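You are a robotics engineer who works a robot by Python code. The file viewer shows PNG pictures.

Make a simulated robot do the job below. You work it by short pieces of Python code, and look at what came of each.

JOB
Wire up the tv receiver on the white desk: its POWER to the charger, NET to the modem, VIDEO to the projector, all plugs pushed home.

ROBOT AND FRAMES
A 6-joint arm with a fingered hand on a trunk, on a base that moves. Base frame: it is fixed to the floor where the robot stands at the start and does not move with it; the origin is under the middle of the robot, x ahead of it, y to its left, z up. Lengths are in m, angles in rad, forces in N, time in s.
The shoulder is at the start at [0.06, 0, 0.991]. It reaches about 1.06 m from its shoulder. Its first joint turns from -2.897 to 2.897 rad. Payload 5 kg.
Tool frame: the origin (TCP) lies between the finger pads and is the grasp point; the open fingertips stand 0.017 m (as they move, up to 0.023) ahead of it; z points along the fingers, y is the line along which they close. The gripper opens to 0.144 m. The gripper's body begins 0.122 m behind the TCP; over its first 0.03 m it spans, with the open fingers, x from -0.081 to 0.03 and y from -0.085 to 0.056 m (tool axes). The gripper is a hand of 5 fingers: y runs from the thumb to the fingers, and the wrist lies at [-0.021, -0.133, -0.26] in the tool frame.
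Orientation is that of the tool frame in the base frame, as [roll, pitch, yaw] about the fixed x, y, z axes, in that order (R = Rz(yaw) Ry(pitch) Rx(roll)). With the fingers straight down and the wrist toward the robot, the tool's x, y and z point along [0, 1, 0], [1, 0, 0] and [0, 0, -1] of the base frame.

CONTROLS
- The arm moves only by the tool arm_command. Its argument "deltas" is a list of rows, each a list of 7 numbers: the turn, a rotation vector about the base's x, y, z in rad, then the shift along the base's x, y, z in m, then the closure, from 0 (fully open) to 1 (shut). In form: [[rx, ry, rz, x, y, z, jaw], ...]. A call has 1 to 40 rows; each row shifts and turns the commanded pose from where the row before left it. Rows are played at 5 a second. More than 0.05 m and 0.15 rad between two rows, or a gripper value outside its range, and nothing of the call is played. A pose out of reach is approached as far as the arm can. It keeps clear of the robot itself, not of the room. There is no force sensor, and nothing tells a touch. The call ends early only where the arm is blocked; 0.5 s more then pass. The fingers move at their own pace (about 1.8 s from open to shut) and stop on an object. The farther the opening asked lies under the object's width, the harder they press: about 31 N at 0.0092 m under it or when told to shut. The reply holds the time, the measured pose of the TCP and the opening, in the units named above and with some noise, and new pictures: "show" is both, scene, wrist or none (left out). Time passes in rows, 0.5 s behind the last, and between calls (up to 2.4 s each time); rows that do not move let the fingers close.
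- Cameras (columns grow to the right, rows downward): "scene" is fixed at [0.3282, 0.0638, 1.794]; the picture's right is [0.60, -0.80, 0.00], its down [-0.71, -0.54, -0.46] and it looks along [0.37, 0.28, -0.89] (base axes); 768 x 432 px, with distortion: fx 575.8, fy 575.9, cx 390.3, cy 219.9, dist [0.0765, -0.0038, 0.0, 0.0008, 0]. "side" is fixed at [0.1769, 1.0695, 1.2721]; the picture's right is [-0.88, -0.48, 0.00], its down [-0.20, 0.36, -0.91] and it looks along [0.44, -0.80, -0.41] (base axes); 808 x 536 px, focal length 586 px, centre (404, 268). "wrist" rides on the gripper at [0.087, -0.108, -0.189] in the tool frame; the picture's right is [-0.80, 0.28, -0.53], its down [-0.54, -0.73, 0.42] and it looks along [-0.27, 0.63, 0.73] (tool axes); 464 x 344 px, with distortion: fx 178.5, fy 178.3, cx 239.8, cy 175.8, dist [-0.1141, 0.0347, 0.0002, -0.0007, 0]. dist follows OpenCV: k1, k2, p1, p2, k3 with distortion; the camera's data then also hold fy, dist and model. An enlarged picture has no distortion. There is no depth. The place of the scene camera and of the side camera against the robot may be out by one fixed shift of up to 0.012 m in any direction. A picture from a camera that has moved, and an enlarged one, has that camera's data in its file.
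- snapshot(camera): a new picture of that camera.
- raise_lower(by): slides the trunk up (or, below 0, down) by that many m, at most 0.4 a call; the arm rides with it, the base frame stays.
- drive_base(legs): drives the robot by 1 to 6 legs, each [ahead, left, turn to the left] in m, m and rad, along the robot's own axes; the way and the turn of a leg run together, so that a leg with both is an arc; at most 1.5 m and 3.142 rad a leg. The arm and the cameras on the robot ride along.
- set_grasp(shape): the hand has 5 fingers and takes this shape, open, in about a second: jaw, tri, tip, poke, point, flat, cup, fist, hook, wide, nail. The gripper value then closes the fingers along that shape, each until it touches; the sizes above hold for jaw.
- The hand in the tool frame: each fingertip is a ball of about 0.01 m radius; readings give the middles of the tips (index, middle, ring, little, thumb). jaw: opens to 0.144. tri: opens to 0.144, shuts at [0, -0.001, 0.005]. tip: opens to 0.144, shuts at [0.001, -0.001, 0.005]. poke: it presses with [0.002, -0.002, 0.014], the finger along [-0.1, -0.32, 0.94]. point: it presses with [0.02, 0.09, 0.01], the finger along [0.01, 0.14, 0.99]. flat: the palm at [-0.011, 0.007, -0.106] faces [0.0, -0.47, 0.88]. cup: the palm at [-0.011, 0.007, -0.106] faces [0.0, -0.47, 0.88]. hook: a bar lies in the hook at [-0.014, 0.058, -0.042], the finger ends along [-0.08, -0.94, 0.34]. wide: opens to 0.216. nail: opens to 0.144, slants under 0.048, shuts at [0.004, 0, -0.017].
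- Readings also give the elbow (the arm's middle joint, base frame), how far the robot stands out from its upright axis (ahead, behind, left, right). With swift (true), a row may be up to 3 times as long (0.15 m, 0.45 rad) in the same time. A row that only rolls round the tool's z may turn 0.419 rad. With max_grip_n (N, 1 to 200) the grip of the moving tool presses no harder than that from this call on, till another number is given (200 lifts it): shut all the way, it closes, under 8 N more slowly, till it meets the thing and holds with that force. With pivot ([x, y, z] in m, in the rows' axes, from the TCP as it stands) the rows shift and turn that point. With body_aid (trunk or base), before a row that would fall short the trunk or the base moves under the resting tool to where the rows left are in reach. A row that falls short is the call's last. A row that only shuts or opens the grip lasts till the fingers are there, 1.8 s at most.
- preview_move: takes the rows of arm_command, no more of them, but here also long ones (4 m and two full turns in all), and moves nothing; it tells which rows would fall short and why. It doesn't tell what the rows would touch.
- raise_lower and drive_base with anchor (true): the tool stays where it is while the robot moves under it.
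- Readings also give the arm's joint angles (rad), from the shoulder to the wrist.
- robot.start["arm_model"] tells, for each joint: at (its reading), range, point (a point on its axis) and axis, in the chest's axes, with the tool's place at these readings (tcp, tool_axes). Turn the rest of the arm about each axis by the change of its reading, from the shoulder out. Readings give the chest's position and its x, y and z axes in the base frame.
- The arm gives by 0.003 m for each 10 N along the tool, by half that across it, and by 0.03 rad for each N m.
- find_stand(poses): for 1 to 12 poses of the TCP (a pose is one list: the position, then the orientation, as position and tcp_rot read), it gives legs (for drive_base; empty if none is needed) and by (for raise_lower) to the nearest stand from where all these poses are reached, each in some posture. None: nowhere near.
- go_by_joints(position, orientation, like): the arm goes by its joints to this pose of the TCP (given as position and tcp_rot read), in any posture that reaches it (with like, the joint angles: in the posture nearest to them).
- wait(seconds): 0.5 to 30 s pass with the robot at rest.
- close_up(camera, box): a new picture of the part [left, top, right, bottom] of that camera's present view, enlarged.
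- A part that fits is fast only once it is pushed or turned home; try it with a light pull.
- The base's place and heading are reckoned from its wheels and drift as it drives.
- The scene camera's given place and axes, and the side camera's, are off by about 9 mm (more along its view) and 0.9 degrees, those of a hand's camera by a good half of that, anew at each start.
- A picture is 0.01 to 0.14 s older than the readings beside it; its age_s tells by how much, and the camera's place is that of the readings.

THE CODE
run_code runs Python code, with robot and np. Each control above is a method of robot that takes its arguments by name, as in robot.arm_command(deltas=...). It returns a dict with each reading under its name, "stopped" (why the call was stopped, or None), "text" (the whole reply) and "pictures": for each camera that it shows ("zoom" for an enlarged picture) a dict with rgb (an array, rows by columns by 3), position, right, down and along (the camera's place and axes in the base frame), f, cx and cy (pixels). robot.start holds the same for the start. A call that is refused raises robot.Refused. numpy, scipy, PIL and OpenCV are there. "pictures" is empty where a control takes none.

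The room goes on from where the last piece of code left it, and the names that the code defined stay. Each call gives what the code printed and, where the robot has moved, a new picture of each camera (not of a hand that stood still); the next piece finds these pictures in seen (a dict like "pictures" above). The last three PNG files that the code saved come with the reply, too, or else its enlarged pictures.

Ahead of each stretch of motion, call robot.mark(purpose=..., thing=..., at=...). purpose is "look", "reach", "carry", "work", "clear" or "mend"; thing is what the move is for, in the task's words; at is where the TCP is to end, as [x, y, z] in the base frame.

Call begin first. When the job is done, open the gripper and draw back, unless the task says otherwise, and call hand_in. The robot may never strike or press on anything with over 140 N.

Request:
begin()

```text
The code runs in /workdir/runs/start0.
clock: 0.0
position: [0.1327, 0.4021, 0.975]
tcp_rot: [-3.141, 0.002, 1.571]
opening: 0.1439
shape: jaw
fingertips: [[0.0084, 0.0814, 0.0048], [-0.0156, 0.0822, 0.0059], [-0.0392, 0.0834, 0.0003], [-0.061, 0.0796, -0.0261], [-0.0003, -0.083, 0.003]]
joint angles: [-1.728, -0.145, 0.0, 2.082, -1.143, 1.639, 1.424]
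elbow: [0.0593, -0.013, 1.3496]
trunk travel left (down, up): [-0.4, 0.19]
robot x, y, heading: [-0.0028, 0.0021, 0.0]
stands out: [0.319, 0.319, 0.508, 0.319]
chest position: [-0.0015, 0.0006, 0.9901]
chest axes: [[1.0, 0.0, 0.0004], [0.0, 1.0, -0.0013], [-0.0004, 0.0013, 1.0]]
at 0 s; pictures: scene, wrist, side
```

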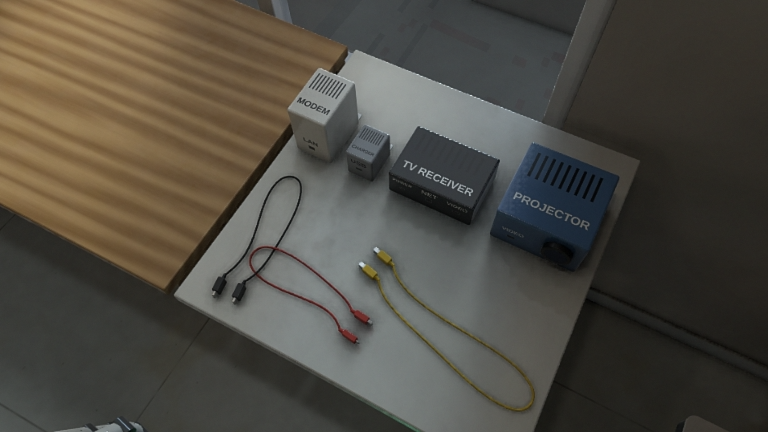

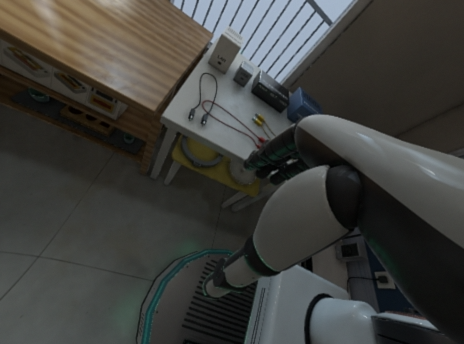

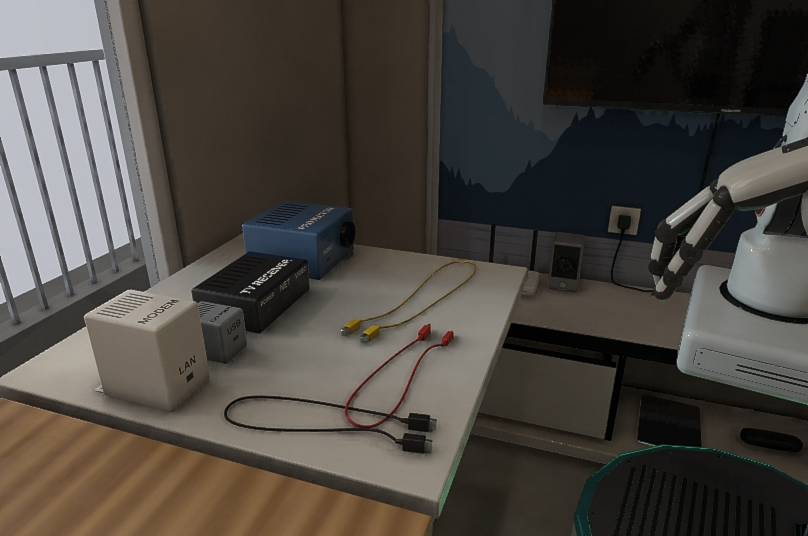

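```python
import numpy as np
from PIL import Image
print({k:(v if k not in('pictures','text') else None) for k,v in robot.start.items()})
for c,p in robot.start['pictures'].items(): print(c,{k:v for k,v in p.items() if k!='rgb'})
def zoom(cam,box,name):
    r=robot.close_up(camera=cam,box=box)
    p=r['pictures']['zoom']; Image.fromarray(p['rgb']).save(name)
    return p
Z={}
Z['s1']=zoom('scene',[280,60,408,190],'s1.png')
Z['s2']=zoom('scene',[380,130,508,230],'s2.png')
Z['s3']=zoom('scene',[480,180,608,280],'s3.png')
print({k:v for k,v in Z['s1'].items() if k!='rgb'},Z['s1']['rgb'].shape)
```

```text
{'stopped': None, 'text': None, 'clock': 0.0, 'position': [0.1327, 0.4021, 0.975], 'tcp_rot': [-3.141, 0.002, 1.571], 'opening': 0.1439, 'shape': 'jaw', 'fingertips': [[0.0084, 0.0814, 0.0048], [-0.0156, 0.0822, 0.0059], [-0.0392, 0.0834, 0.0003], [-0.061, 0.0796, -0.0261], [-0.0003, -0.083, 0.003]], 'joint angles': [-1.728, -0.145, 0.0, 2.082, -1.143, 1.639, 1.424], 'elbow': [0.0593, -0.013, 1.3496], 'trunk travel left (down, up)': [-0.4, 0.19], 'robot x, y, heading': [-0.0028, 0.0021, 0.0], 'stands out': [0.319, 0.319, 0.508, 0.319], 'chest position': [-0.0015, 0.0006, 0.9901], 'chest axes': [[1.0, 0.0, 0.0004], [0.0, 1.0, -0.0013], [-0.0004, 0.0013, 1.0]], 'pictures': None, 'arm_model': {'at': [-1.72718, -0.14469, 0.0, 2.08305, -1.14267, 1.63852, 1.42506], 'range': [[-2.86234, 2.86234], [-1.46608, 2.05949], [0.0, 0.0], [0.03491, 2.56563], [-2.86234, 2.86234], [-2.86234, 2.86234], [-3.00197, 3.00197]], 'point': [[0.0603, -0.001, -0.1714], [0.0604, -0.0013, 0.0002], [0.0628, -0.0165, 0.1052], [0.0624, -0.0138, 0.3559], [0.0412, 0.1211, 0.3454], [0.0006, 0.3784, 0.2455], [0.0427, 0.3784, 0.1896]], 'axis': [[-0.0004, 0.0013, -1.0], [-0.9878, -0.1557, 0.0002], [0.0, 0.0, 0.0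], [-0.9878, -0.1557, 0.0002], [-0.1454, 0.9223, -0.358], [-0.3841, 0.1267, -0.9146], [0.601, 0.0007, -0.7992]], 'slides': [False, False, False, False, False, False, False], 'tcp': [0.1337, 0.3999, -0.0148], 'tool_axes': [[0.0001, 1.0, 0.001], [1.0, -0.0001, -0.001], [-0.001, 0.001, -1.0]]}}
scene {'position': array([0.3282, 0.0638, 1.794 ]), 'right': array([ 0.6043, -0.7967,  0.    ]), 'down': array([-0.7078, -0.5369, -0.459 ]), 'along': array([ 0.3657,  0.2774, -0.8884]), 'f': 575.8, 'cx': 390.3, 'cy': 219.9, 'fy': 575.9, 'dist': array([ 0.0765, -0.0038,  0.    ,  0.0008,  0.    ]), 'model': 'radial', 'age_s': 0.103}
wrist {'position': array([0.025 , 0.4888, 1.1641]), 'right': array([ 0.2836, -0.796 ,  0.5348]), 'down': array([-0.7257, -0.5427, -0.4228]), 'along': array([ 0.6267, -0.2682, -0.7315]), 'f': 178.5, 'cx': 239.8, 'cy': 175.8, 'fy': 178.3, 'dist': array([-0.1141,  0.0347,  0.0002, -0.0007,  0.    ]), 'model': 'radial', 'age_s': 0.016}
side {'position': array([0.1769, 1.0695, 1.2721]), 'right': array([-0.8774, -0.4798,  0.    ]), 'down': array([-0.1968,  0.36  , -0.912 ]), 'along': array([ 0.4375, -0.8001, -0.4103]), 'f': 585.8, 'cx': 404.0, 'cy': 268.0, 'age_s': 0.081}
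{'position': array([0.3282, 0.0638, 1.794 ]), 'right': array([ 0.6043, -0.7967,  0.    ]), 'down': array([-0.7078, -0.5369, -0.459 ]), 'along': array([ 0.3657,  0.2774, -0.8884]), 'f': 1941.2, 'cx': 539.5, 'cy': 535.6, 'age_s': 0.103} (435, 768, 3)
at 0 s; pictures: s1.png, s2.png, s3.png
```

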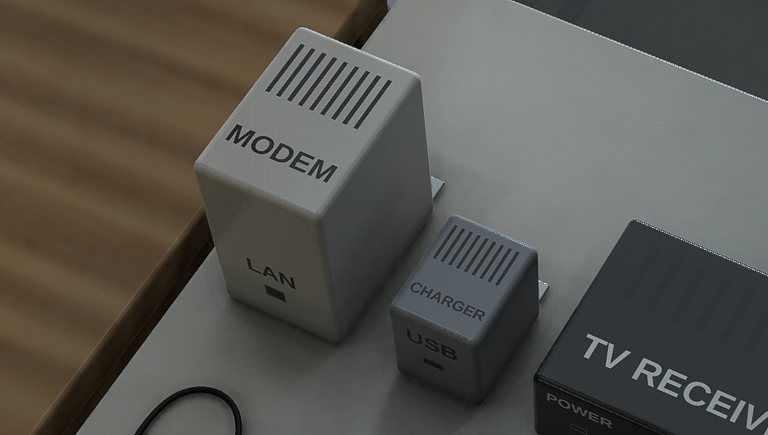

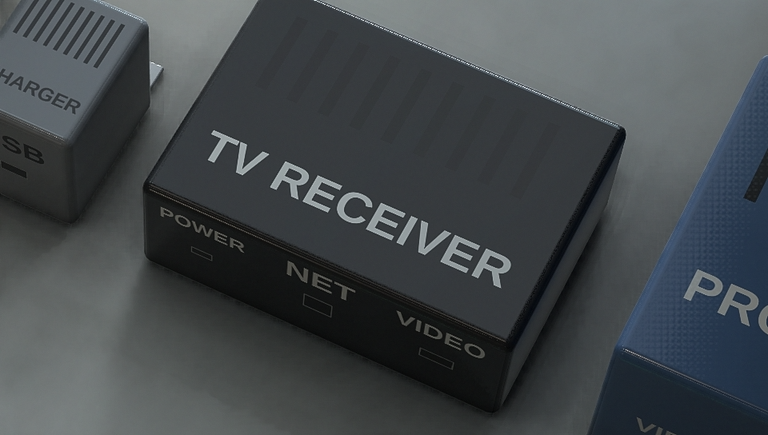

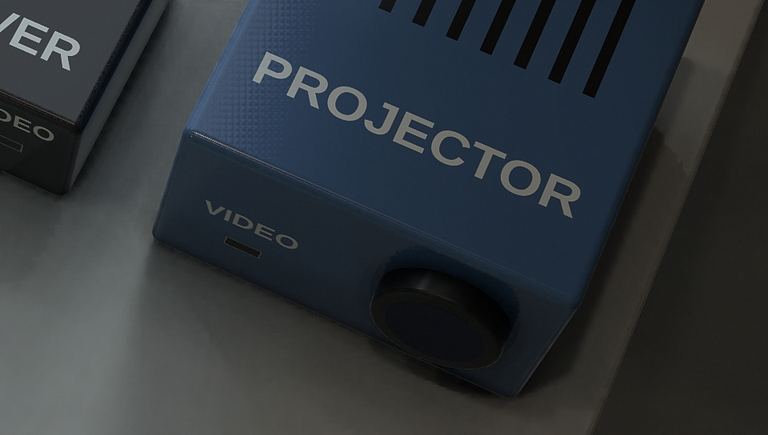

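```python
Z['p1']=zoom('scene',[168,252,296,324],'s1.png')
Z['p2']=zoom('scene',[295,290,423,362],'s2.png')
Z['p3']=zoom('scene',[315,230,443,302],'s3.png')
```

```text
at 0 s; pictures: s1.png, s2.png, s3.png
```

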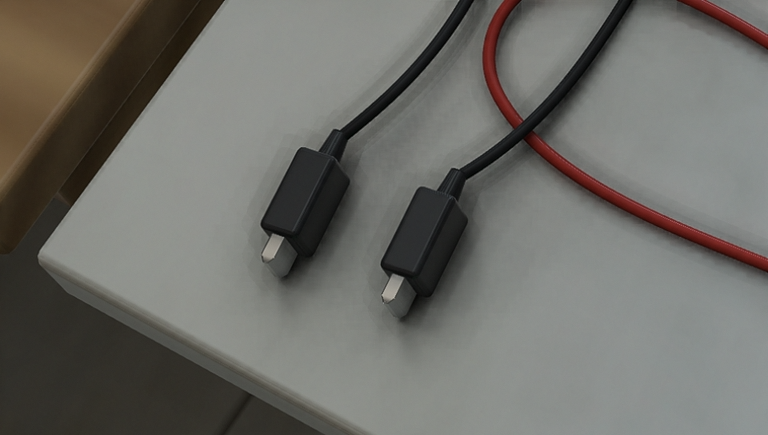

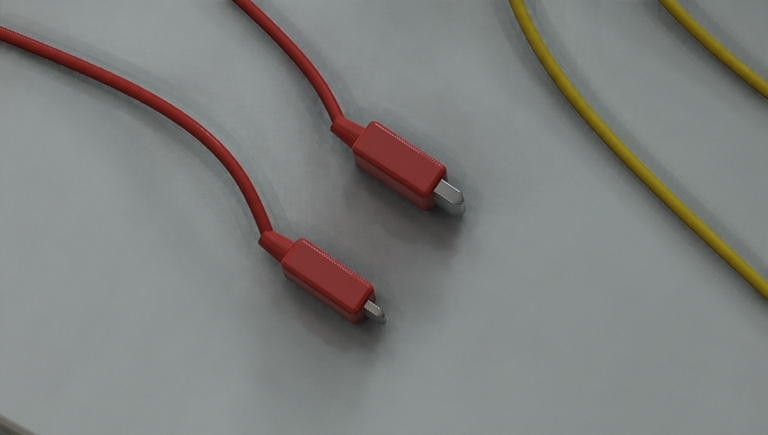

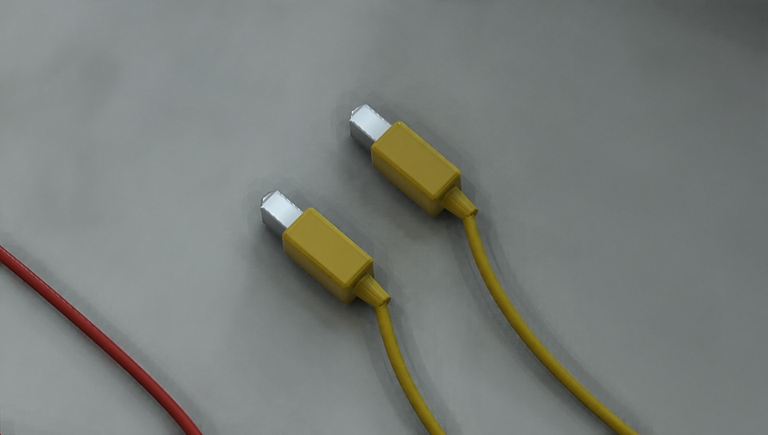

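```python
Z['q1']=zoom('side',[345,390,480,480],'s1.png')
Z['q2']=zoom('side',[330,290,465,380],'s2.png')
Z['q3']=zoom('side',[150,310,285,400],'s3.png')
```

```text
at 0 s; pictures: s1.png, s2.png, s3.png
```

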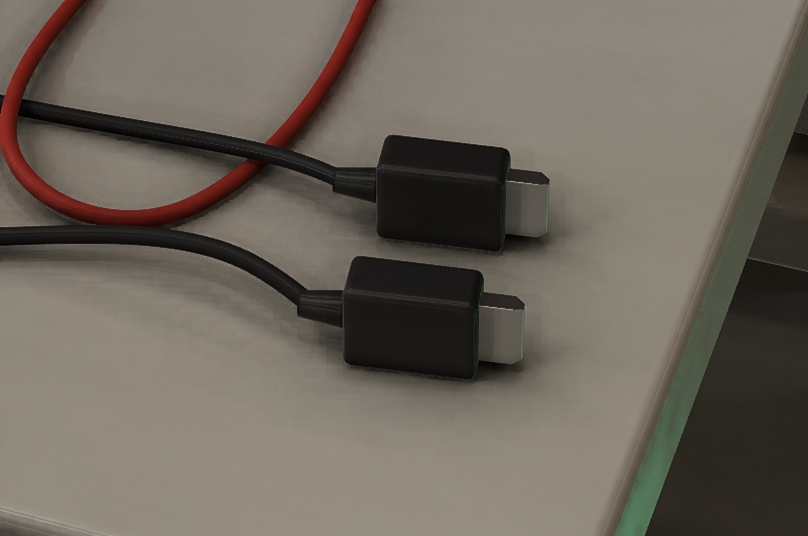

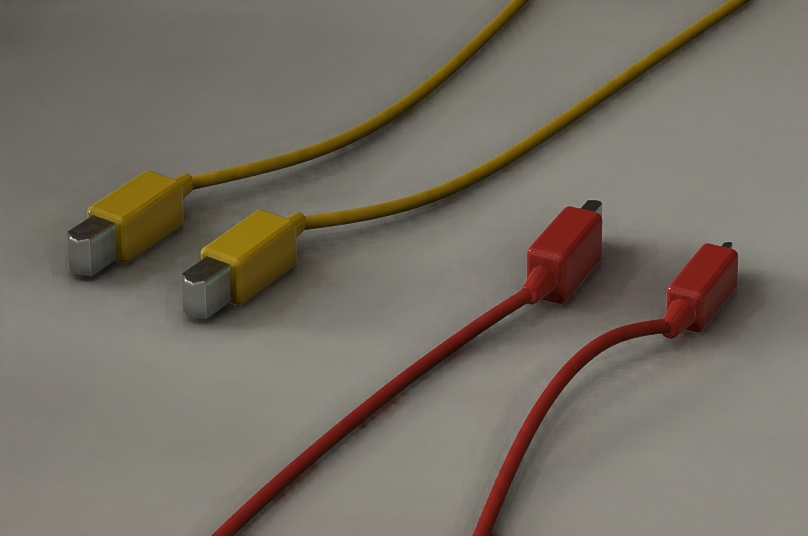

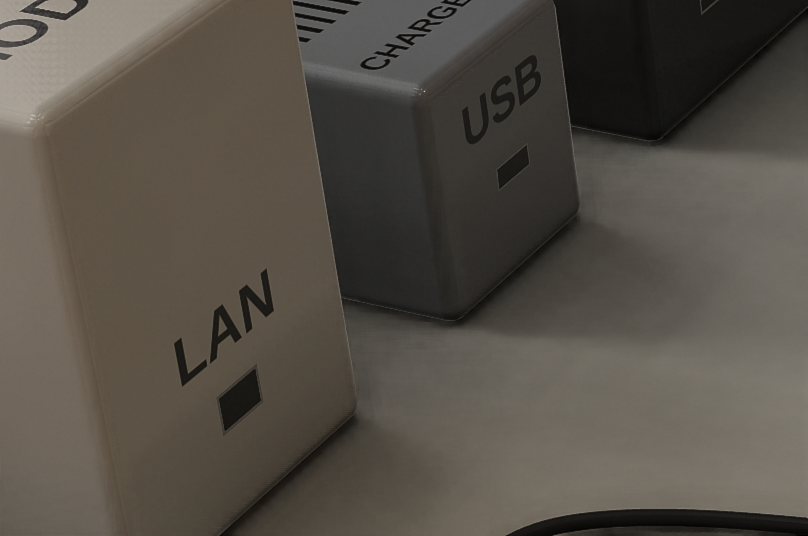

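```python
Z['q4']=zoom('side',[225,250,360,340],'s1.png')
Z['q5']=zoom('side',[270,205,405,295],'s2.png')
Z['p4']=zoom('scene',[205,225,333,297],'s3.png')
```

```text
at 0 s; pictures: s1.png, s2.png, s3.png
```

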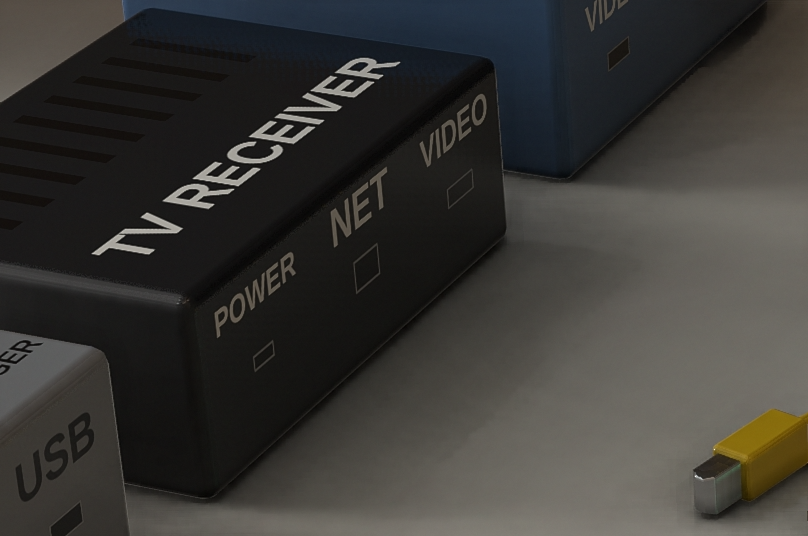

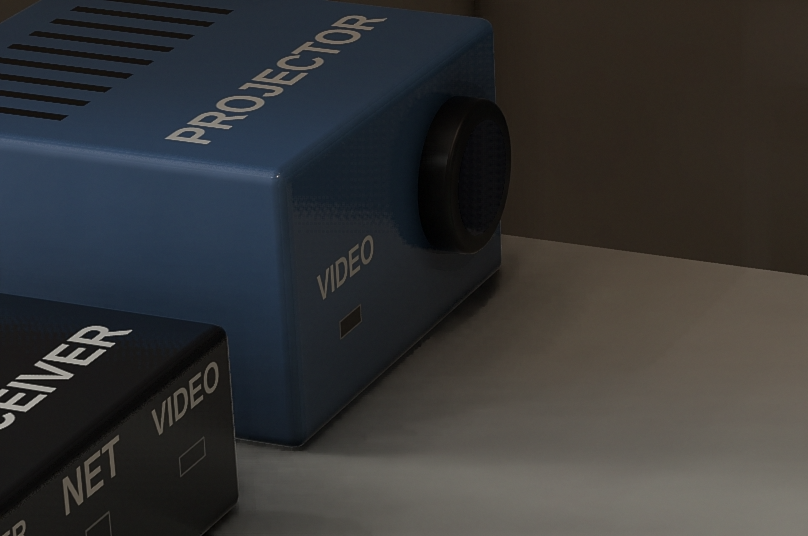

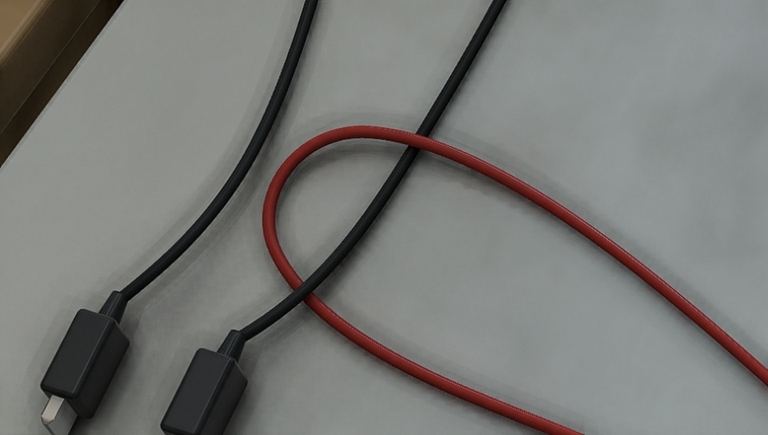

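```python
import cv2
def ray(p,u,v):
    if 'dist' in p and p['dist'] is not None and np.any(np.array(p['dist'])!=0):
        K=np.array([[p['f'],0,p['cx']],[0,p.get('fy',p['f']),p['cy']],[0,0,1]])
        x,y=cv2.undistortPointsIter(np.array([[[u,v]]],float),K,np.array(p['dist'],float),None,None,(3,100,1e-9))[0,0]
    else:
        x=(u-p['cx'])/p['f'];y=(v-p['cy'])/p.get('fy',p['f'])
    d=x*np.array(p['right'])+y*np.array(p['down'])+np.array(p['along'])
    return np.array(p['position'],float),d/np.linalg.norm(d)
def proj(p,X):
    X=np.atleast_2d(X)-p['position']
    c=np.stack([X@p['right'],X@p['down'],X@p['along']],1)
    x=c[:,0]/c[:,2];y=c[:,1]/c[:,2]
    if 'dist' in p and p['dist'] is not None:
        k1,k2,p1,p2,k3=p['dist'];r2=x*x+y*y;s=1+k1*r2+k2*r2**2+k3*r2**3
        x,y=x*s+2*p1*x*y+p2*(r2+2*x*x),y*s+p1*(r2+2*y*y)+2*p2*x*y
    return np.stack([x*p['f']+p['cx'],y*p.get('fy',p['f'])+p['cy']],1)
def tri(obs):
    A=np.zeros((3,3));b=np.zeros(3);R=[ray(*o) for o in obs]
    for o,d in R:
        M=np.eye(3)-np.outer(d,d);A+=M;b+=M@o
    X=np.linalg.solve(A,b)
    return X,[(np.eye(3)-np.outer(d,d))@(X-o) for o,d in R]
def onz(p,u,v,z):
    o,d=ray(p,u,v);return o+d*(z-o[2])/d[2]
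np.set_printoptions(precision=4,suppress=True,linewidth=160)
PO={'lan':[('s1',275.5,294),('q3',240,400)],'usb':[('s1',433.5,364),('q3',513,167)],'pow':[('s2',201.5,255),('q4',263.5,356)],'net':[('s2',318,305.5),('q4',367,268.5)],'vid':[('s2',436,358.5),('q4',460,189)],'prj':[('s3',242.5,248),('q5',350.5,322)],
'blkL_boot':[('p1',340,135),('q1',300,303)],'blkR_boot':[('p1',459,174),('q1',335,180)],
'redA_boot':[('p2',337,124),('q2',532,293)],'redC_boot':[('p2',264,238),('q2',672,326)],
'yelFar_boot':[('p3',471,211),('q2',189,183)],'yelNear_boot':[('p3',384,301),('q2',302,222)],
'blkL_tiptop':[('p1',266,261),('q1',524,303)],'blkR_tiptop':[('p1',386,302),('q1',549,179)],
'rcv_botL':[('s2',146,258),('q4',210,497)],'rcv_botR':[('s2',500,411),('q4',506,240)],'prj_botL':[('s3',154,238),('q5',298,446)],
'chg_botR':[('s1',478,404),('q3',579,215)],'mod_botR':[('s1',338,342),('q3',356,412)]}
for k,o in PO.items():
    X,r=tri([(Z[a],u,v) for a,u,v in o]);print(k,X,r[0]*1000)
```

```text
lan [0.7748 0.6083 0.7924] [-0.8263 -0.437  -0.6073]
usb [0.7934 0.4978 0.793 ] [-1.1492 -0.5763 -0.7862]
pow [0.8096 0.3998 0.7928] [-0.9509 -0.4579 -0.6125]
net [0.8198 0.3412 0.7929] [-1.3524 -0.6351 -0.8431]
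vid [0.8296 0.2829 0.793 ] [-1.3722 -0.6303 -0.8282]
prj [0.8488 0.1692 0.7928] [-1.4002 -0.6178 -0.7961]
blkL_boot [0.4673 0.5627 0.7706] [-0.3274 -0.0966 -0.0917]
blkR_boot [0.4804 0.5238 0.7704] [-0.3613 -0.1069 -0.1019]
redA_boot [0.5556 0.3274 0.7691] [-0.9435 -0.2874 -0.2843]
redC_boot [0.5147 0.3228 0.7679] [-0.7033 -0.1971 -0.1781]
yelFar_boot [0.6743 0.3193 0.7684] [-1.8631 -0.6888 -0.8047]
yelNear_boot [0.6333 0.3228 0.7682] [-1.6781 -0.5825 -0.6497]
blkL_tiptop [0.4224 0.5477 0.7779] [-0.6317 -0.1657 -0.1379]
blkR_tiptop [0.4352 0.5091 0.7778] [-0.5925 -0.1565 -0.1314]
rcv_botL [0.8071 0.4302 0.7622] [-0.9678 -0.4615 -0.6145]
rcv_botR [0.8402 0.2507 0.759 ] [-2.6067 -1.154  -1.5079]
prj_botL [0.8452 0.2075 0.7617] [-1.1832 -0.5199 -0.667 ]
chg_botR [0.8008 0.4707 0.7617] [-1.9027 -0.9169 -1.2383]
mod_botR [0.7837 0.5691 0.7623] [-1.4026 -0.7071 -0.9689]
at 0 s; pictures: none, as the robot has not moved
```

```python
S=robot.start['pictures']
def crop(p,box,k,name,gamma=0.7,pts=None):
    im=p['rgb'][box[1]:box[3],box[0]:box[2]].astype(float)/255
    im=(im**gamma*255).astype(np.uint8)
    im=cv2.resize(im,None,fx=k,fy=k,interpolation=cv2.INTER_CUBIC)
    for x in range((box[0]//20+1)*20,box[2],20):
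        cv2.line(im,(int((x-box[0]+.5)*k),0),(int((x-box[0]+.5)*k),8),(0,255,255),1);cv2.putText(im,str(x),(int((x-box[0])*k)-10,20),0,0.35,(0,255,255),1)
    for y in range((box[1]//20+1)*20,box[3],20):
        cv2.line(im,(0,int((y-box[1]+.5)*k)),(8,int((y-box[1]+.5)*k)),(0,255,255),1);cv2.putText(im,str(y),(10,int((y-box[1])*k)+5),0,0.35,(0,255,255),1)
    if name: Image.fromarray(im).save(name)
    return im
crop(Z['q1'],[280,120,570,400],3.5,'s1.png',0.5)
crop(Z['q2'],[500,180,760,350],4,'s2.png',0.6)
crop(Z['q2'],[50,155,320,335],4,'s3.png',0.6)
for uv in [(175,295),(357,51),(640,160),(533,431),(410,428)]: print(uv,onz(S['scene'],*uv,0.761))
for uv in [(438,505),(527,268),(0,378)]: print(uv,onz(S['side'],*uv,0.761))
```

```text
(175, 295) [0.3836 0.612  0.761 ]
(357, 51) [1.0635 0.7204 0.761 ]
(640, 160) [1.183  0.0543 0.761 ]
(533, 431) [ 0.5805 -0.045   0.761 ]
(410, 428) [0.4586 0.1211 0.761 ]
(438, 505) [0.3782 0.622  0.761 ]
(527, 268) [ 0.4924 -0.0527  0.761 ]
(0, 378) [1.0607 0.7165 0.761 ]
at 0 s; pictures: s1.png, s2.png, s3.png
```

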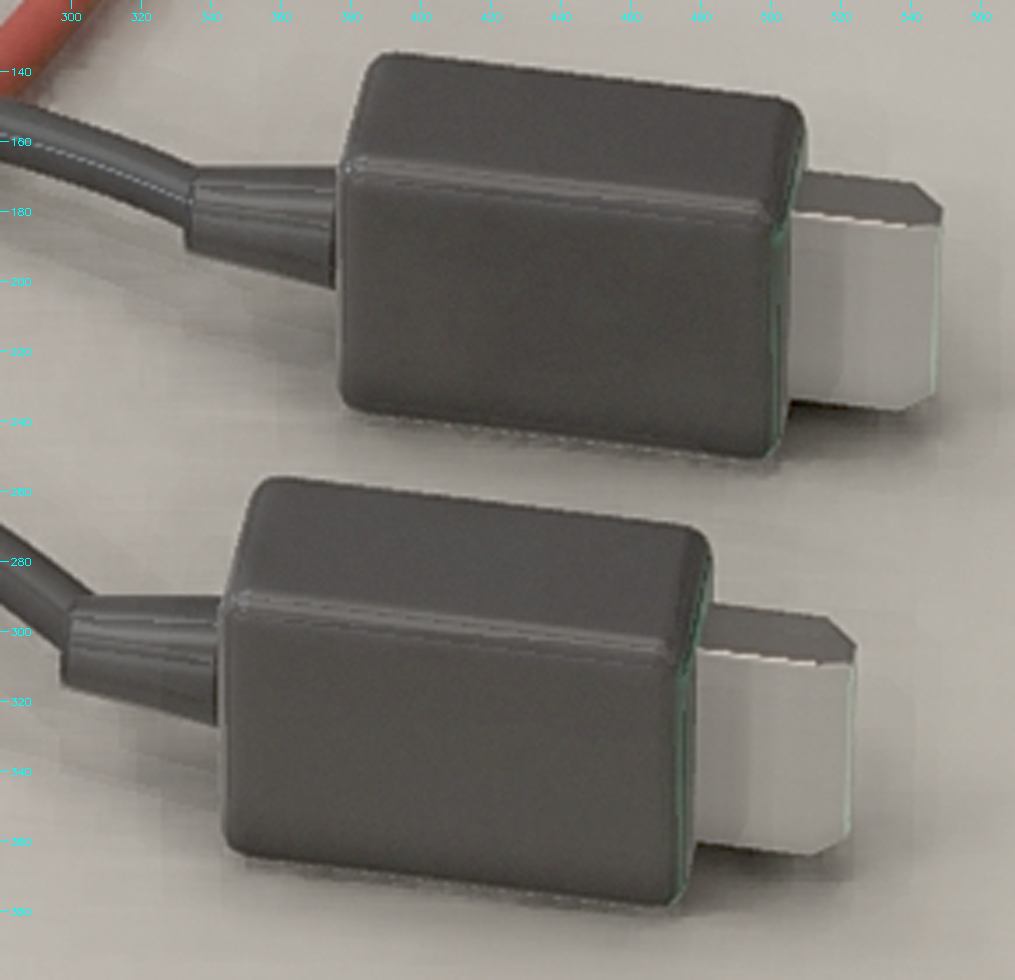

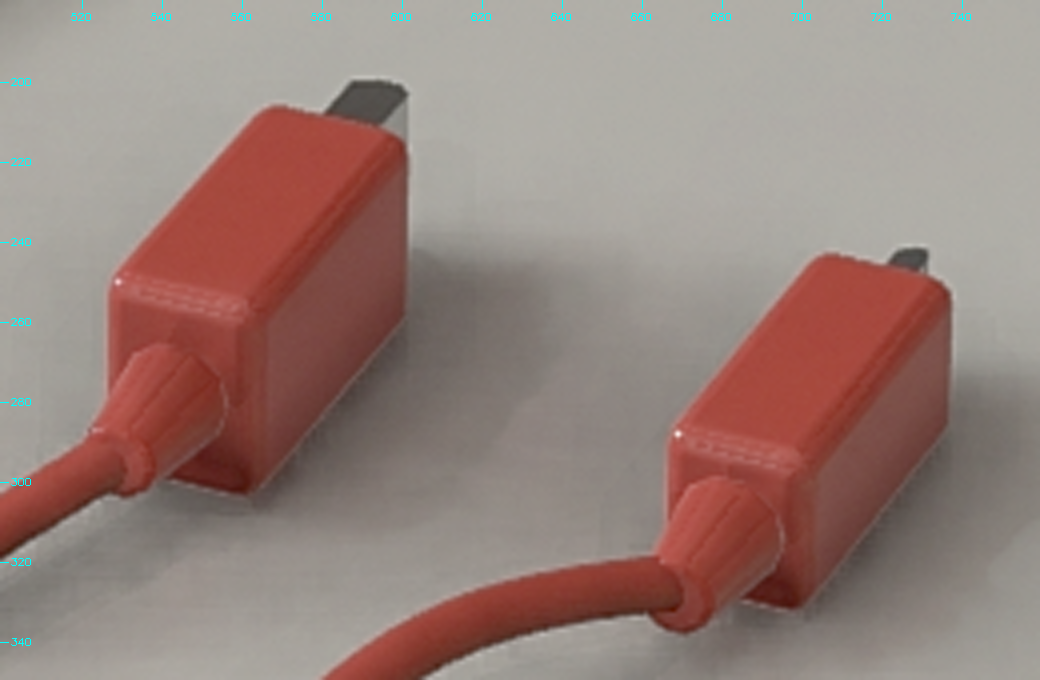

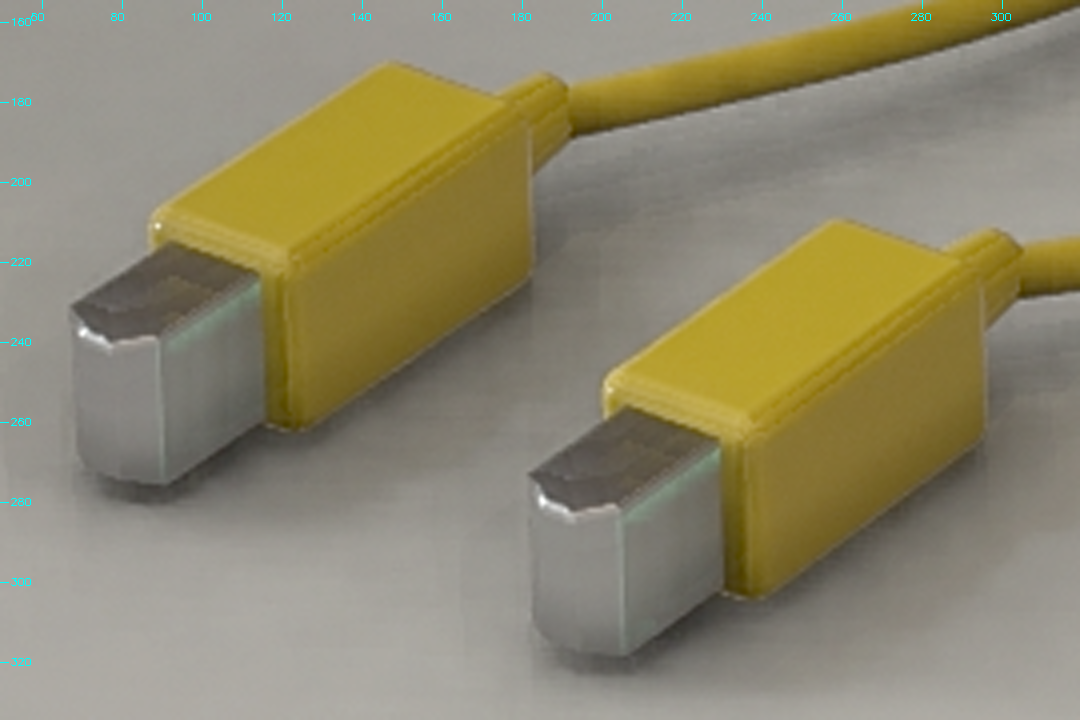

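```python
from scipy.optimize import least_squares, minimize
from scipy.spatial.transform import Rotation as Rot
from scipy.ndimage import map_coordinates, gaussian_filter
import pickle
def zat(cam,X,w=None,ref=None):
    p=ref if ref is not None else S[cam]
    H,W=p['rgb'].shape[:2]
    w=w or W/6; h=w*H/W
    u,v=proj(p,X)[0]
    u=np.clip(u,w/2,W-w/2);v=np.clip(v,h/2,H-h/2)
    r=robot.close_up(camera=cam,box=[float(u-w/2),float(v-h/2),float(u+w/2),float(v+h/2)])
    q=dict(r['pictures']['zoom']);q['cam']=cam;q['tcp']=r.get('position');q['rot']=r.get('tcp_rot');q['tips']=r.get('fingertips')
    return q
P0={k:tri([(Z[a],u,v) for a,u,v in PO[k]])[0] for k in ['lan','usb','pow','net','vid','prj']}
REF={}
for k,X in P0.items():
    for c in ['scene','side']:
        qs=[zat(c,X) for i in range(3)]
        q=dict(qs[0]);q['rgb']=np.mean([a['rgb'] for a in qs],0).astype(np.uint8);REF[k,c]=q
print(q['f'],q['tcp'],q['rot'])
yaw0=np.radians(9.6);A0=np.array([np.cos(yaw0),np.sin(yaw0),0]);L0=np.array([-A0[1],A0[0],0]);UP=np.array([0,0,1.])
tiles=[];PF={}
dims0={'lan':(.0135,.0105),'usb':(.014,.0065),'pow':(.0105,.005),'net':(.0135,.0105),'vid':(.016,.0065),'prj':(.016,.0065)}
for c in ['scene','side']:
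    row=[]
    for k,X in P0.items():
        q=REF[k,c];g=q['rgb'].astype(float).mean(2);g=gaussian_filter(g,.7)-gaussian_filter(g,2.0)
        def outline(x,n=20):
            C=X+L0*x[0]*1e-3+UP*x[1]*1e-3;w,h=x[2]*5e-4,x[3]*5e-4
            t=np.linspace(-1,1,n)[:,None]
            return np.vstack([C+L0*w*t+UP*h,C+L0*w*t-UP*h,C+L0*w+UP*h*t,C-L0*w+UP*h*t]),C
        def cost(x):
            uv=proj(q,outline(x)[0]);return -map_coordinates(g,[uv[:,1],uv[:,0]],order=1).mean()
        best=None
        for a in (-2,-1,0,1,2):
            for b in (-2,-1,0,1,2):
                x0=np.array([a,b,dims0[k][0]*1e3,dims0[k][1]*1e3])
                r=minimize(cost,x0,method='Nelder-Mead',options=dict(initial_simplex=np.vstack([x0,x0+.6*np.eye(4)])))
                if best is None or r.fun<best.fun:best=r
        pts,C=outline(best.x,8);PF[k,c]=(proj(q,C)[0],best.x)
        print(k,c,best.x,round(best.fun,2))
        u,v=proj(q,C)[0].astype(int);bx=[u-32,v-40,u+32,v+40]
        im=crop(q,bx,4,None,0.55)
        for a,b in proj(q,pts): cv2.circle(im,(int((a-bx[0]+.5)*4),int((b-bx[1]+.5)*4)),1,(255,0,0),-1)
        row.append(im)
    tiles.append(np.hstack(row))
Image.fromarray(np.vstack(tiles)).save('s1.png')
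```

```text
3513.9 None None
lan scene [-0.2666  3.1369 15.4613 11.951 ] -6.05
usb scene [-0.3171  2.9433 14.2627  7.0599] -5.6
pow scene [-0.1609  4.0063 10.4735  4.3757] -11.19
net scene [ 0.1575  3.5352 13.9929 10.0624] -12.37
vid scene [ 0.0971  3.7163 16.2816  6.3455] -11.06
prj scene [ 0.565   2.4744 16.3563  3.5079] -5.94
lan side [-1.5384 -0.6397 14.6671 10.7031] -4.21
usb side [-1.9469 -1.6503 14.3609  6.4809] -8.19
pow side [-1.8291 -1.3038 10.4475  4.3937] -13.99
net side [-2.4105 -1.7046 13.988  10.0744] -13.19
vid side [-2.8834 -1.7606 16.3093  6.3849] -9.86
prj side [-3.027  -1.6799 16.5419  6.4957] -6.35
at 0 s; pictures: s1.png
```

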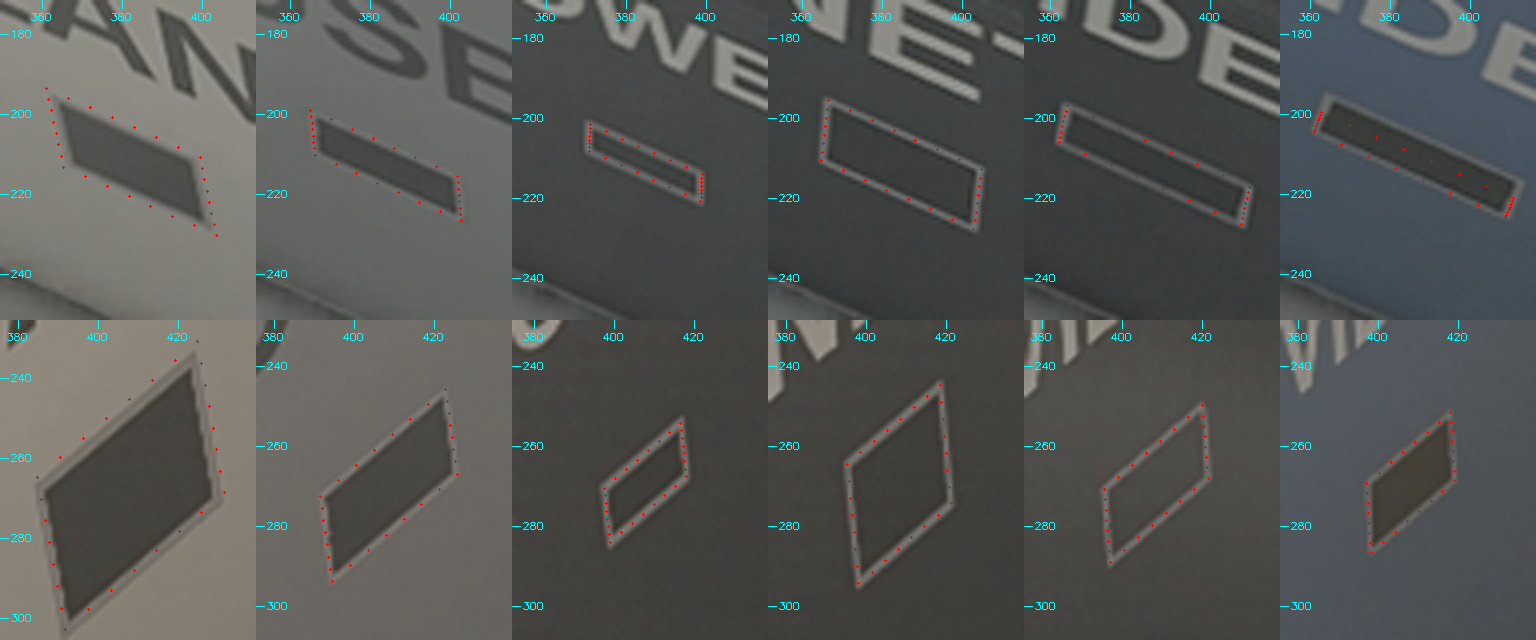

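```python
# fix projector scene centre
k,c='prj','scene';q=REF[k,c];X=P0[k];g=q['rgb'].astype(float).mean(2);g=gaussian_filter(g,.7)-gaussian_filter(g,2.0)
r=minimize(lambda y:cost([y[0],y[1],16.4,6.5]),[.5,3.9],method='Nelder-Mead');print(r.x,r.fun)
PF[k,c]=(proj(q,outline([*r.x,16.4,6.5])[1])[0],r.x)
AM=robot.start['arm_model'];J=[0,1,3,4,5,6]
ax=np.array(AM['axis']);pt=np.array(AM['point']);at=np.array(AM['at']);rg=np.array(AM['range'])
Rt0=np.array(AM['tool_axes']).T;pt0=np.array(AM['tcp'])
def fk(q):
    R=np.eye(3);t=np.zeros(3);pts=[]
    for j in J:
        pts.append(R@pt[j]+t)
        Rj=Rot.from_rotvec(ax[j]/np.linalg.norm(ax[j])*(q[j]-at[j])).as_matrix()
        t=R@(pt[j]-Rj@pt[j])+t;R=R@Rj
    return R@pt0+t,R@Rt0,pts
def ik(p,R,q0,chest):
    def f(x):
        q=np.zeros(7);q[J]=x;a,B,_=fk(q)
        return np.r_[(a+chest-p)*5,Rot.from_matrix(B@R.T).as_rotvec()]
    r=least_squares(f,np.array(q0)[J]);q=np.zeros(7);q[J]=r.x
    return q,np.linalg.norm(r.fun)
def Rtool(psi,tilt=0,roll=0):
    # psi: heading of tool x (deg); tilt: fingers lean toward +x
    return (Rot.from_euler('z',psi,degrees=True)*Rot.from_euler('y',-tilt,degrees=True)*Rot.from_euler('x',180+roll,degrees=True)).as_matrix()
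print(Rtool(90),Rtool(0,20))
def track(seq,q0,chest,n=12):
    q=np.array(q0);out=[]
    for (a,b) in zip(seq[:-1],seq[1:]):
        mx=0;lo=q.copy();hi=q.copy()
        for s in np.linspace(0,1,n)[1:]:
            v=np.array(a[1])*(1-s)+np.array(b[1])*s
            q,e=ik(v[:3],Rtool(v[3],v[4]),q,chest);mx=max(mx,e);lo=np.minimum(lo,q);hi=np.maximum(hi,q)
        print(b[0],q.round(2),'err %.3f'%mx,'LIM' if ((lo<rg[:,0]-1e-6)|(hi>rg[:,1]+1e-6)).any() else '', 'J6 %.2f..%.2f'%(lo[5],hi[5]),'elbow',(fk(q)[2][2]+chest).round(2))
for tilt in (0,15):
    ch=np.array([.04,.38,.99])
    seq=[('start',[.174,.78,.975,90,0]),('mid',[.5,.55,.92,20,tilt]),('redA',[.56,.30,.775,-84,tilt]),('usb',[.775,.495,.795,9.6,tilt]),('redC',[.52,.30,.775,-84,tilt]),('pow',[.79,.397,.795,9.6,tilt]),
     ('yel',[.67,.345,.775,96,tilt]),('net',[.80,.338,.795,9.6,tilt]),('yel',[.63,.345,.775,96,tilt]),('lan',[.757,.605,.795,9.6,tilt]),('blk',[.46,.517,.775,198,tilt]),('vid',[.81,.28,.795,9.6,tilt]),('blk',[.45,.555,.775,198,tilt]),('prj',[.83,.166,.795,9.6,tilt]),('blk-',[.45,.555,.775,-162,tilt])]
    track(seq,robot.start['joint angles'],ch)
```

```text
[0.5536 4.0432] -7.15255285750752
[[ 0.  1.  0.]
 [ 1. -0. -0.]
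 [ 0.  0. -1.]] [[ 0.9397 -0.      0.342 ]
 [ 0.     -1.     -0.    ]
 [ 0.342   0.     -0.9397]]
mid [-0.71  0.07  0.    2.   -1.11  1.65  1.65] err 0.000  J6 1.64..1.67 elbow [0.15 0.42 1.34]
redA [ 0.07  0.63  0.    1.59 -0.72  1.9   2.39] err 0.000  J6 1.65..1.90 elbow [0.34 0.36 1.25]
usb [-0.37  0.84  0.    1.17 -1.13  1.59  1.53] err 0.000  J6 1.59..1.93 elbow [0.37 0.48 1.2 ]
redC [ 0.08  0.54  0.    1.74 -0.68  1.81  2.44] err 0.000  J6 1.59..1.87 elbow [0.32 0.36 1.27]
pow [-0.22  0.8   0.    1.25 -1.11  1.45  1.49] err 0.000  J6 1.45..1.85 elbow [0.37 0.44 1.21]
yel [ 0.16  0.3   0.    2.11  0.96  0.21 -1.27] err 0.000  J6 0.11..1.45 elbow [0.24 0.36 1.32]
net [-0.13  0.8   0.    1.25 -1.11  1.39  1.45] err 0.000  J6 0.12..1.39 elbow [0.38 0.42 1.21]
yel [ 0.17  0.22  0.    2.24  1.17  0.2  -1.48] err 0.000  J6 0.09..1.39 elbow [0.21 0.36 1.33]
lan [-0.52  0.95  0.    0.98 -1.16  1.79  1.51] err 0.000  J6 0.06..1.79 elbow [0.37 0.53 1.16]
blk [-0.04  0.25  0.    2.19 -2.07 -1.22  1.14] err 0.000  J6 -1.22..1.79 elbow [0.23 0.38 1.32]
vid [-0.04  0.81  0.    1.23 -3.49 -1.33  5.29] err 0.000 LIM J6 -1.33..-0.14 elbow [0.38 0.39 1.21]
blk [-0.14  0.24  0.    2.21 -8.32 -1.17  7.46] err 0.000 LIM J6 -1.33..-0.12 elbow [0.22 0.39 1.32]
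prj [ 0.12  0.89  0.    1.09 -9.79 -1.27 11.38] err 0.000 LIM J6 -1.27..-0.16 elbow [0.4  0.34 1.18]
blk- [-0.14  0.24  0.    2.21 -8.32 -1.17 13.74] err 0.000 LIM J6 -2.13..-1.17 elbow [0.22 0.39 1.32]
mid [-0.78 -0.08  0.    2.2  -1.16  1.44  2.01] err 0.000  J6 1.44..1.64 elbow [0.11 0.39 1.35]
redA [-0.04  0.64  0.    1.62 -0.84  1.86  2.67] err 0.000  J6 1.44..1.86 elbow [0.34 0.39 1.25]
usb [-0.39  0.68  0.    1.5  -1.16  1.24  1.99] err 0.000  J6 1.24..1.86 elbow [0.33 0.47 1.24]
redC [-0.04  0.55  0.    1.78 -0.8   1.78  2.72] err 0.000  J6 1.24..1.78 elbow [0.32 0.39 1.27]
pow [-0.23  0.64  0.    1.56 -1.16  1.1   1.96] err 0.000  J6 1.10..1.78 elbow [0.34 0.43 1.25]
yel [ 0.29  0.38  0.    2.05 -1.77 -0.54  1.9 ] err 0.000  J6 -0.54..1.10 elbow [0.26 0.33 1.3 ]
net [-0.13  0.64  0.    1.57 -3.75 -1.02  5.6 ] err 0.000 LIM J6 -1.02..-0.05 elbow [0.34 0.41 1.25]
yel [ 0.32  0.3   0.    2.17 -5.12  0.54  4.66] err 0.000 LIM J6 -1.02..0.54 elbow [0.23 0.33 1.32]
lan [-0.56  0.77  0.    1.34 -3.49 -1.42  5.94] err 0.000 LIM J6 -1.42..0.54 elbow [0.33 0.52 1.22]
blk [-0.08  0.42  0.    1.98 -6.09  1.45  3.79] err 0.000 LIM J6 -1.42..1.45 elbow [0.28 0.39 1.3 ]
vid [-0.03  0.65  0.    1.54 -3.78 -0.96  5.51] err 0.000 LIM J6 -0.96..1.45 elbow [0.35 0.39 1.25]
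blk [-0.16  0.41  0.    2.   -6.03  1.4   3.85] err 0.000 LIM J6 -0.96..1.40 elbow [0.27 0.41 1.3 ]
prj [ 0.15  0.72  0.    1.43 -7.37  0.85  7.98] err 0.000 LIM J6 0.11..1.40 elbow [0.36 0.34 1.23]
blk- [-0.16  0.41  0.    2.   -6.03  1.4  10.14] err 0.000 LIM J6 0.85..2.10 elbow [0.27 0.41 1.3 ]
at 0 s; pictures: none, as the robot has not moved
```

```python
from scipy.spatial import ConvexHull
import itertools
SPH=np.array([v/np.linalg.norm(v) for v in itertools.product([0,.5,1],repeat=3) if any(v)])
def parts(d):
    # d: L,W,T,l,w,t (m); frame: x to the tip from body front, y wide, z thin
    L,W,T,l,w,t=d;r=.0015;body=[];tg=[]
    for s in itertools.product([-1,1],repeat=3):
        s=np.array(s);body.append(np.array([-L/2,0,0])+s*(np.array([L,W,T])/2-r)+s*SPH*r)
    c=min(.0015,t*.3)
    for a,b in itertools.product([-1,1],repeat=2):
        tg+=[[0,a*w/2,b*t/2],[l-.002,a*w/2,b*t/2],[l,a*(w/2-c),b*(t/2-c)]]
    th=np.linspace(0,2*np.pi,16,endpoint=False);bt=[[-L,.004*np.cos(a),.004*np.sin(a)] for a in th]+[[-L-.010,.0027*np.cos(a),.0027*np.sin(a)] for a in th]
    return [np.vstack(body),np.array(tg),np.array(bt)]
def samples(q,P,R,d,step=3.,use=(0,1,2),occ=None):
    pr=parts(d);uv=[proj(q,P+v@R.T) for v in pr];H=[ConvexHull(u) for u in uv];out=[]
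    for i in use:
        vs=H[i].vertices
        for a,b in zip(vs,np.roll(vs,-1)):
            e=uv[i][b]-uv[i][a];n=np.linalg.norm(e)
            if n<2.5:continue
            nn=np.array([e[1],-e[0]])/n;m=max(1,int(n/step))
            for s in (np.arange(m)+.5)/m:
                x=uv[i][a]+s*e
                if any((H[j].equations[:,:2]@x+H[j].equations[:,2]).max()<1.5 for j in range(3) if j!=i):continue
                if occ is not None and occ(q,x):continue
                out.append((i,a,b,s,*x,*nn))
    return np.array(out)
def edges(q,sm,rad):
    if 'sm' not in q:q['sm']=gaussian_filter((q['rgb'].astype(float)/255)**.6*255,(.7,.7,0))
    t=np.arange(-rad-1,rad+1.01,.25);pp=sm[:,None,4:6]+t[None,:,None]*sm[:,None,6:8];tg=np.stack([-sm[:,7],sm[:,6]],1)[:,None]
    v=0
    for o in (-1,0,1):
        p2=pp+o*tg;v=v+np.stack([map_coordinates(q['sm'][...,c],[p2[...,1],p2[...,0]],order=1,mode='nearest') for c in range(3)],-1)/3
    dv=v[:,8:]-v[:,:-8];lum=dv.mean(-1,keepdims=True);g=np.sqrt(lum[...,0]**2+4*((dv-lum)**2).sum(-1));tt=t[4:-4]
    k=(g*np.exp(-.5*(tt/rad)**2*.7)).argmax(1);return tt[k],g[np.arange(len(k)),k]
def fitplug(qs,P,R,d,mode='full',freed=False,rads=(8,5,3,2,2),use=(0,1,2),occ=None,shift=False,prior=None):
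    P=np.array(P,float);d=np.array(d,float);sh=np.zeros((len(qs),2));Pi=P.copy();Ri=R.copy()
    for rad in rads:
        D=[]
        for i,q in enumerate(qs):
            sm=samples(q,P,R,d,use=use,occ=occ)
            if len(sm)==0: D.append(None);continue
            sm[:,4:6]+=sh[i];t,g=edges(q,sm,rad);D.append((sm,sm[:,4:6]+t[:,None]*sm[:,6:8],np.clip(g/15,0,1)))
        def un(x):
            rv=x[3:6]*.03*(np.array([0,0,1]) if mode=='yaw' else 1)
            return P+x[:3]*1e-3,Rot.from_rotvec(rv).as_matrix()@R,d+(x[6:12]*1e-3 if freed else 0),sh+(np.vstack([np.zeros(2),x[12:].reshape(-1,2)]) if shift else 0)
        def f(x):
            P1,R1,d1,s1=un(x);pr=parts(d1);res=[x*.02]
            if prior: res+= [(P1-Pi)/prior[0],Rot.from_matrix(R1@Ri.T).as_rotvec()/prior[1]]
            for i,(q,e) in enumerate(zip(qs,D)):
                if e is None:continue
                sm,tg,w=e;X=np.array([pr[int(k)][int(a)]*(1-s)+pr[int(k)][int(b)]*s for k,a,b,s in sm[:,:4]])
                res.append(((proj(q,P1+X@R1.T)+s1[i]-tg)*sm[:,6:8]).sum(1)*w)
            return np.concatenate(res)
        r=least_squares(f,np.zeros(12+2*(len(qs)-1)),loss='cauchy',f_scale=max(.5,rad/4),max_nfev=15)
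        P,R,d,sh=un(r.x)
    return P,R,d,sh,np.median(np.abs(r.fun[14:]))
def showplug(q,P,R,d,k=3,half=80,sh=0,gamma=.6,occ=None):
    u,v=(proj(q,P-R[:,0]*.014)[0]+sh).astype(int);H,W=q['rgb'].shape[:2]
    u=int(np.clip(u,half,W-half));v=int(np.clip(v,half,H-half));bx=[u-half,v-half,u+half,v+half];im=crop(q,bx,k,None,gamma)
    sm=samples(q,P,R,d,occ=occ)
    if len(sm):
      for a,b in sm[:,4:6]+sh: cv2.circle(im,(int((a-bx[0]+.5)*k),int((b-bx[1]+.5)*k)),1,(0,255,0),-1)
    return im
def Redge(psi): 
    a=np.array([np.cos(np.radians(psi)),np.sin(np.radians(psi)),0]);return np.stack([a,UP,np.cross(a,UP)],1)
def Rflat(psi): return Rot.from_euler('z',psi,degrees=True).as_matrix()
DIM={'blk':np.array([30,21,12.5,10,14,4.5])*1e-3,'redA':np.array([30,18,12,11,12,4.5])*1e-3,'redC':np.array([28,15,10,7,8.3,2.6])*1e-3,'yel':np.array([30,17,14,13,11.7,8])*1e-3}
INI={'blkL':('blk','p1','q1',-162),'blkR':('blk','p1','q1',-162),'redA':('redA','p2','q2',-86),'redC':('redC','p2','q2',-88),'yelFar':('yel','p3','q2',82),'yelNear':('yel','p3','q2',84)}
PL={};t1=[];t2=[]
for k,(ty,a,b,psi) in INI.items():
    o=PO[k+'_boot'];B=onz(Z[a],*o[0][1:],.761+DIM[ty][1]/2);R=Redge(psi);P=B+R[:,0]*(DIM[ty][0]+.01)
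    qs=[Z[a],Z[b]]
    for i in range(1):
        P,R,d,sh,e=fitplug(qs[:1],P,R,DIM[ty],'yaw',rads=(10,6,4),prior=(.003,.2))
        P2,R2,_,_,_=fitplug(qs[1:],P,R,DIM[ty],'yaw',rads=(16,12,8,4),prior=(.005,.02))
        X,_=tri([(qs[0],*proj(qs[0],P)[0]),(qs[1],*proj(qs[1],P2)[0])])
        P,R,d,sh,e=fitplug(qs,X,R,DIM[ty],'yaw',rads=(10,6,4),shift=True,prior=(.002,.2))
        P,R,d,sh2,e=fitplug([qs[0],dict(qs[1],cx=qs[1]['cx']+sh[1,0],cy=qs[1]['cy']+sh[1,1])],P,R,d,'yaw',True,rads=(5,3,2,2),shift=True,prior=(.002,.2));sh=sh+sh2
    PL[k]=(P,R,d,sh);print(k,P,np.degrees(np.arctan2(R[1,0],R[0,0])).round(1),(d*1e3).round(1),sh[1],round(e,2))
    t1.append(showplug(qs[0],P,R,d,2,100));t2.append(showplug(qs[1],P,R,d,2,100,sh[1]))
Image.fromarray(np.vstack([np.hstack(t1[:3]),np.hstack(t2[:3])])).save('s1.png');Image.fromarray(np.vstack([np.hstack(t1[3:]),np.hstack(t2[3:])])).save('s2.png')
```

```text
blkL [0.4314 0.5502 0.7725] -161.7 [28.2 19.3 13.3  9.4 15.   3.8] [2.2901 9.5153] 0.24
blkR [0.4444 0.512  0.7715] -161.9 [28.2 19.3 13.3  9.3 14.8  4. ] [3.8192 3.8378] 0.24
redA [0.5663 0.2975 0.7354] -86.7 [29.9 20.5 11.6  9.6  9.7  5.4] [ 6.8316 -6.3517] 0.08
redC [0.5176 0.285  0.7681] -87.3 [28.5 12.3 11.2  6.7  8.4  2.5] [3.2076 3.6802] 0.22
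yelFar [0.6918 0.3682 0.7308] 84.7 [29.1 16.9 14.1 13.3  8.7  9.1] [-1.619  -2.4904] 0.04
yelNear [0.6493 0.3723 0.7307] 85.1 [29.2 17.3 14.  13.2  8.6  8.9] [-1.6358 -1.7041] 0.07
at 0 s; pictures: s1.png, s2.png
```

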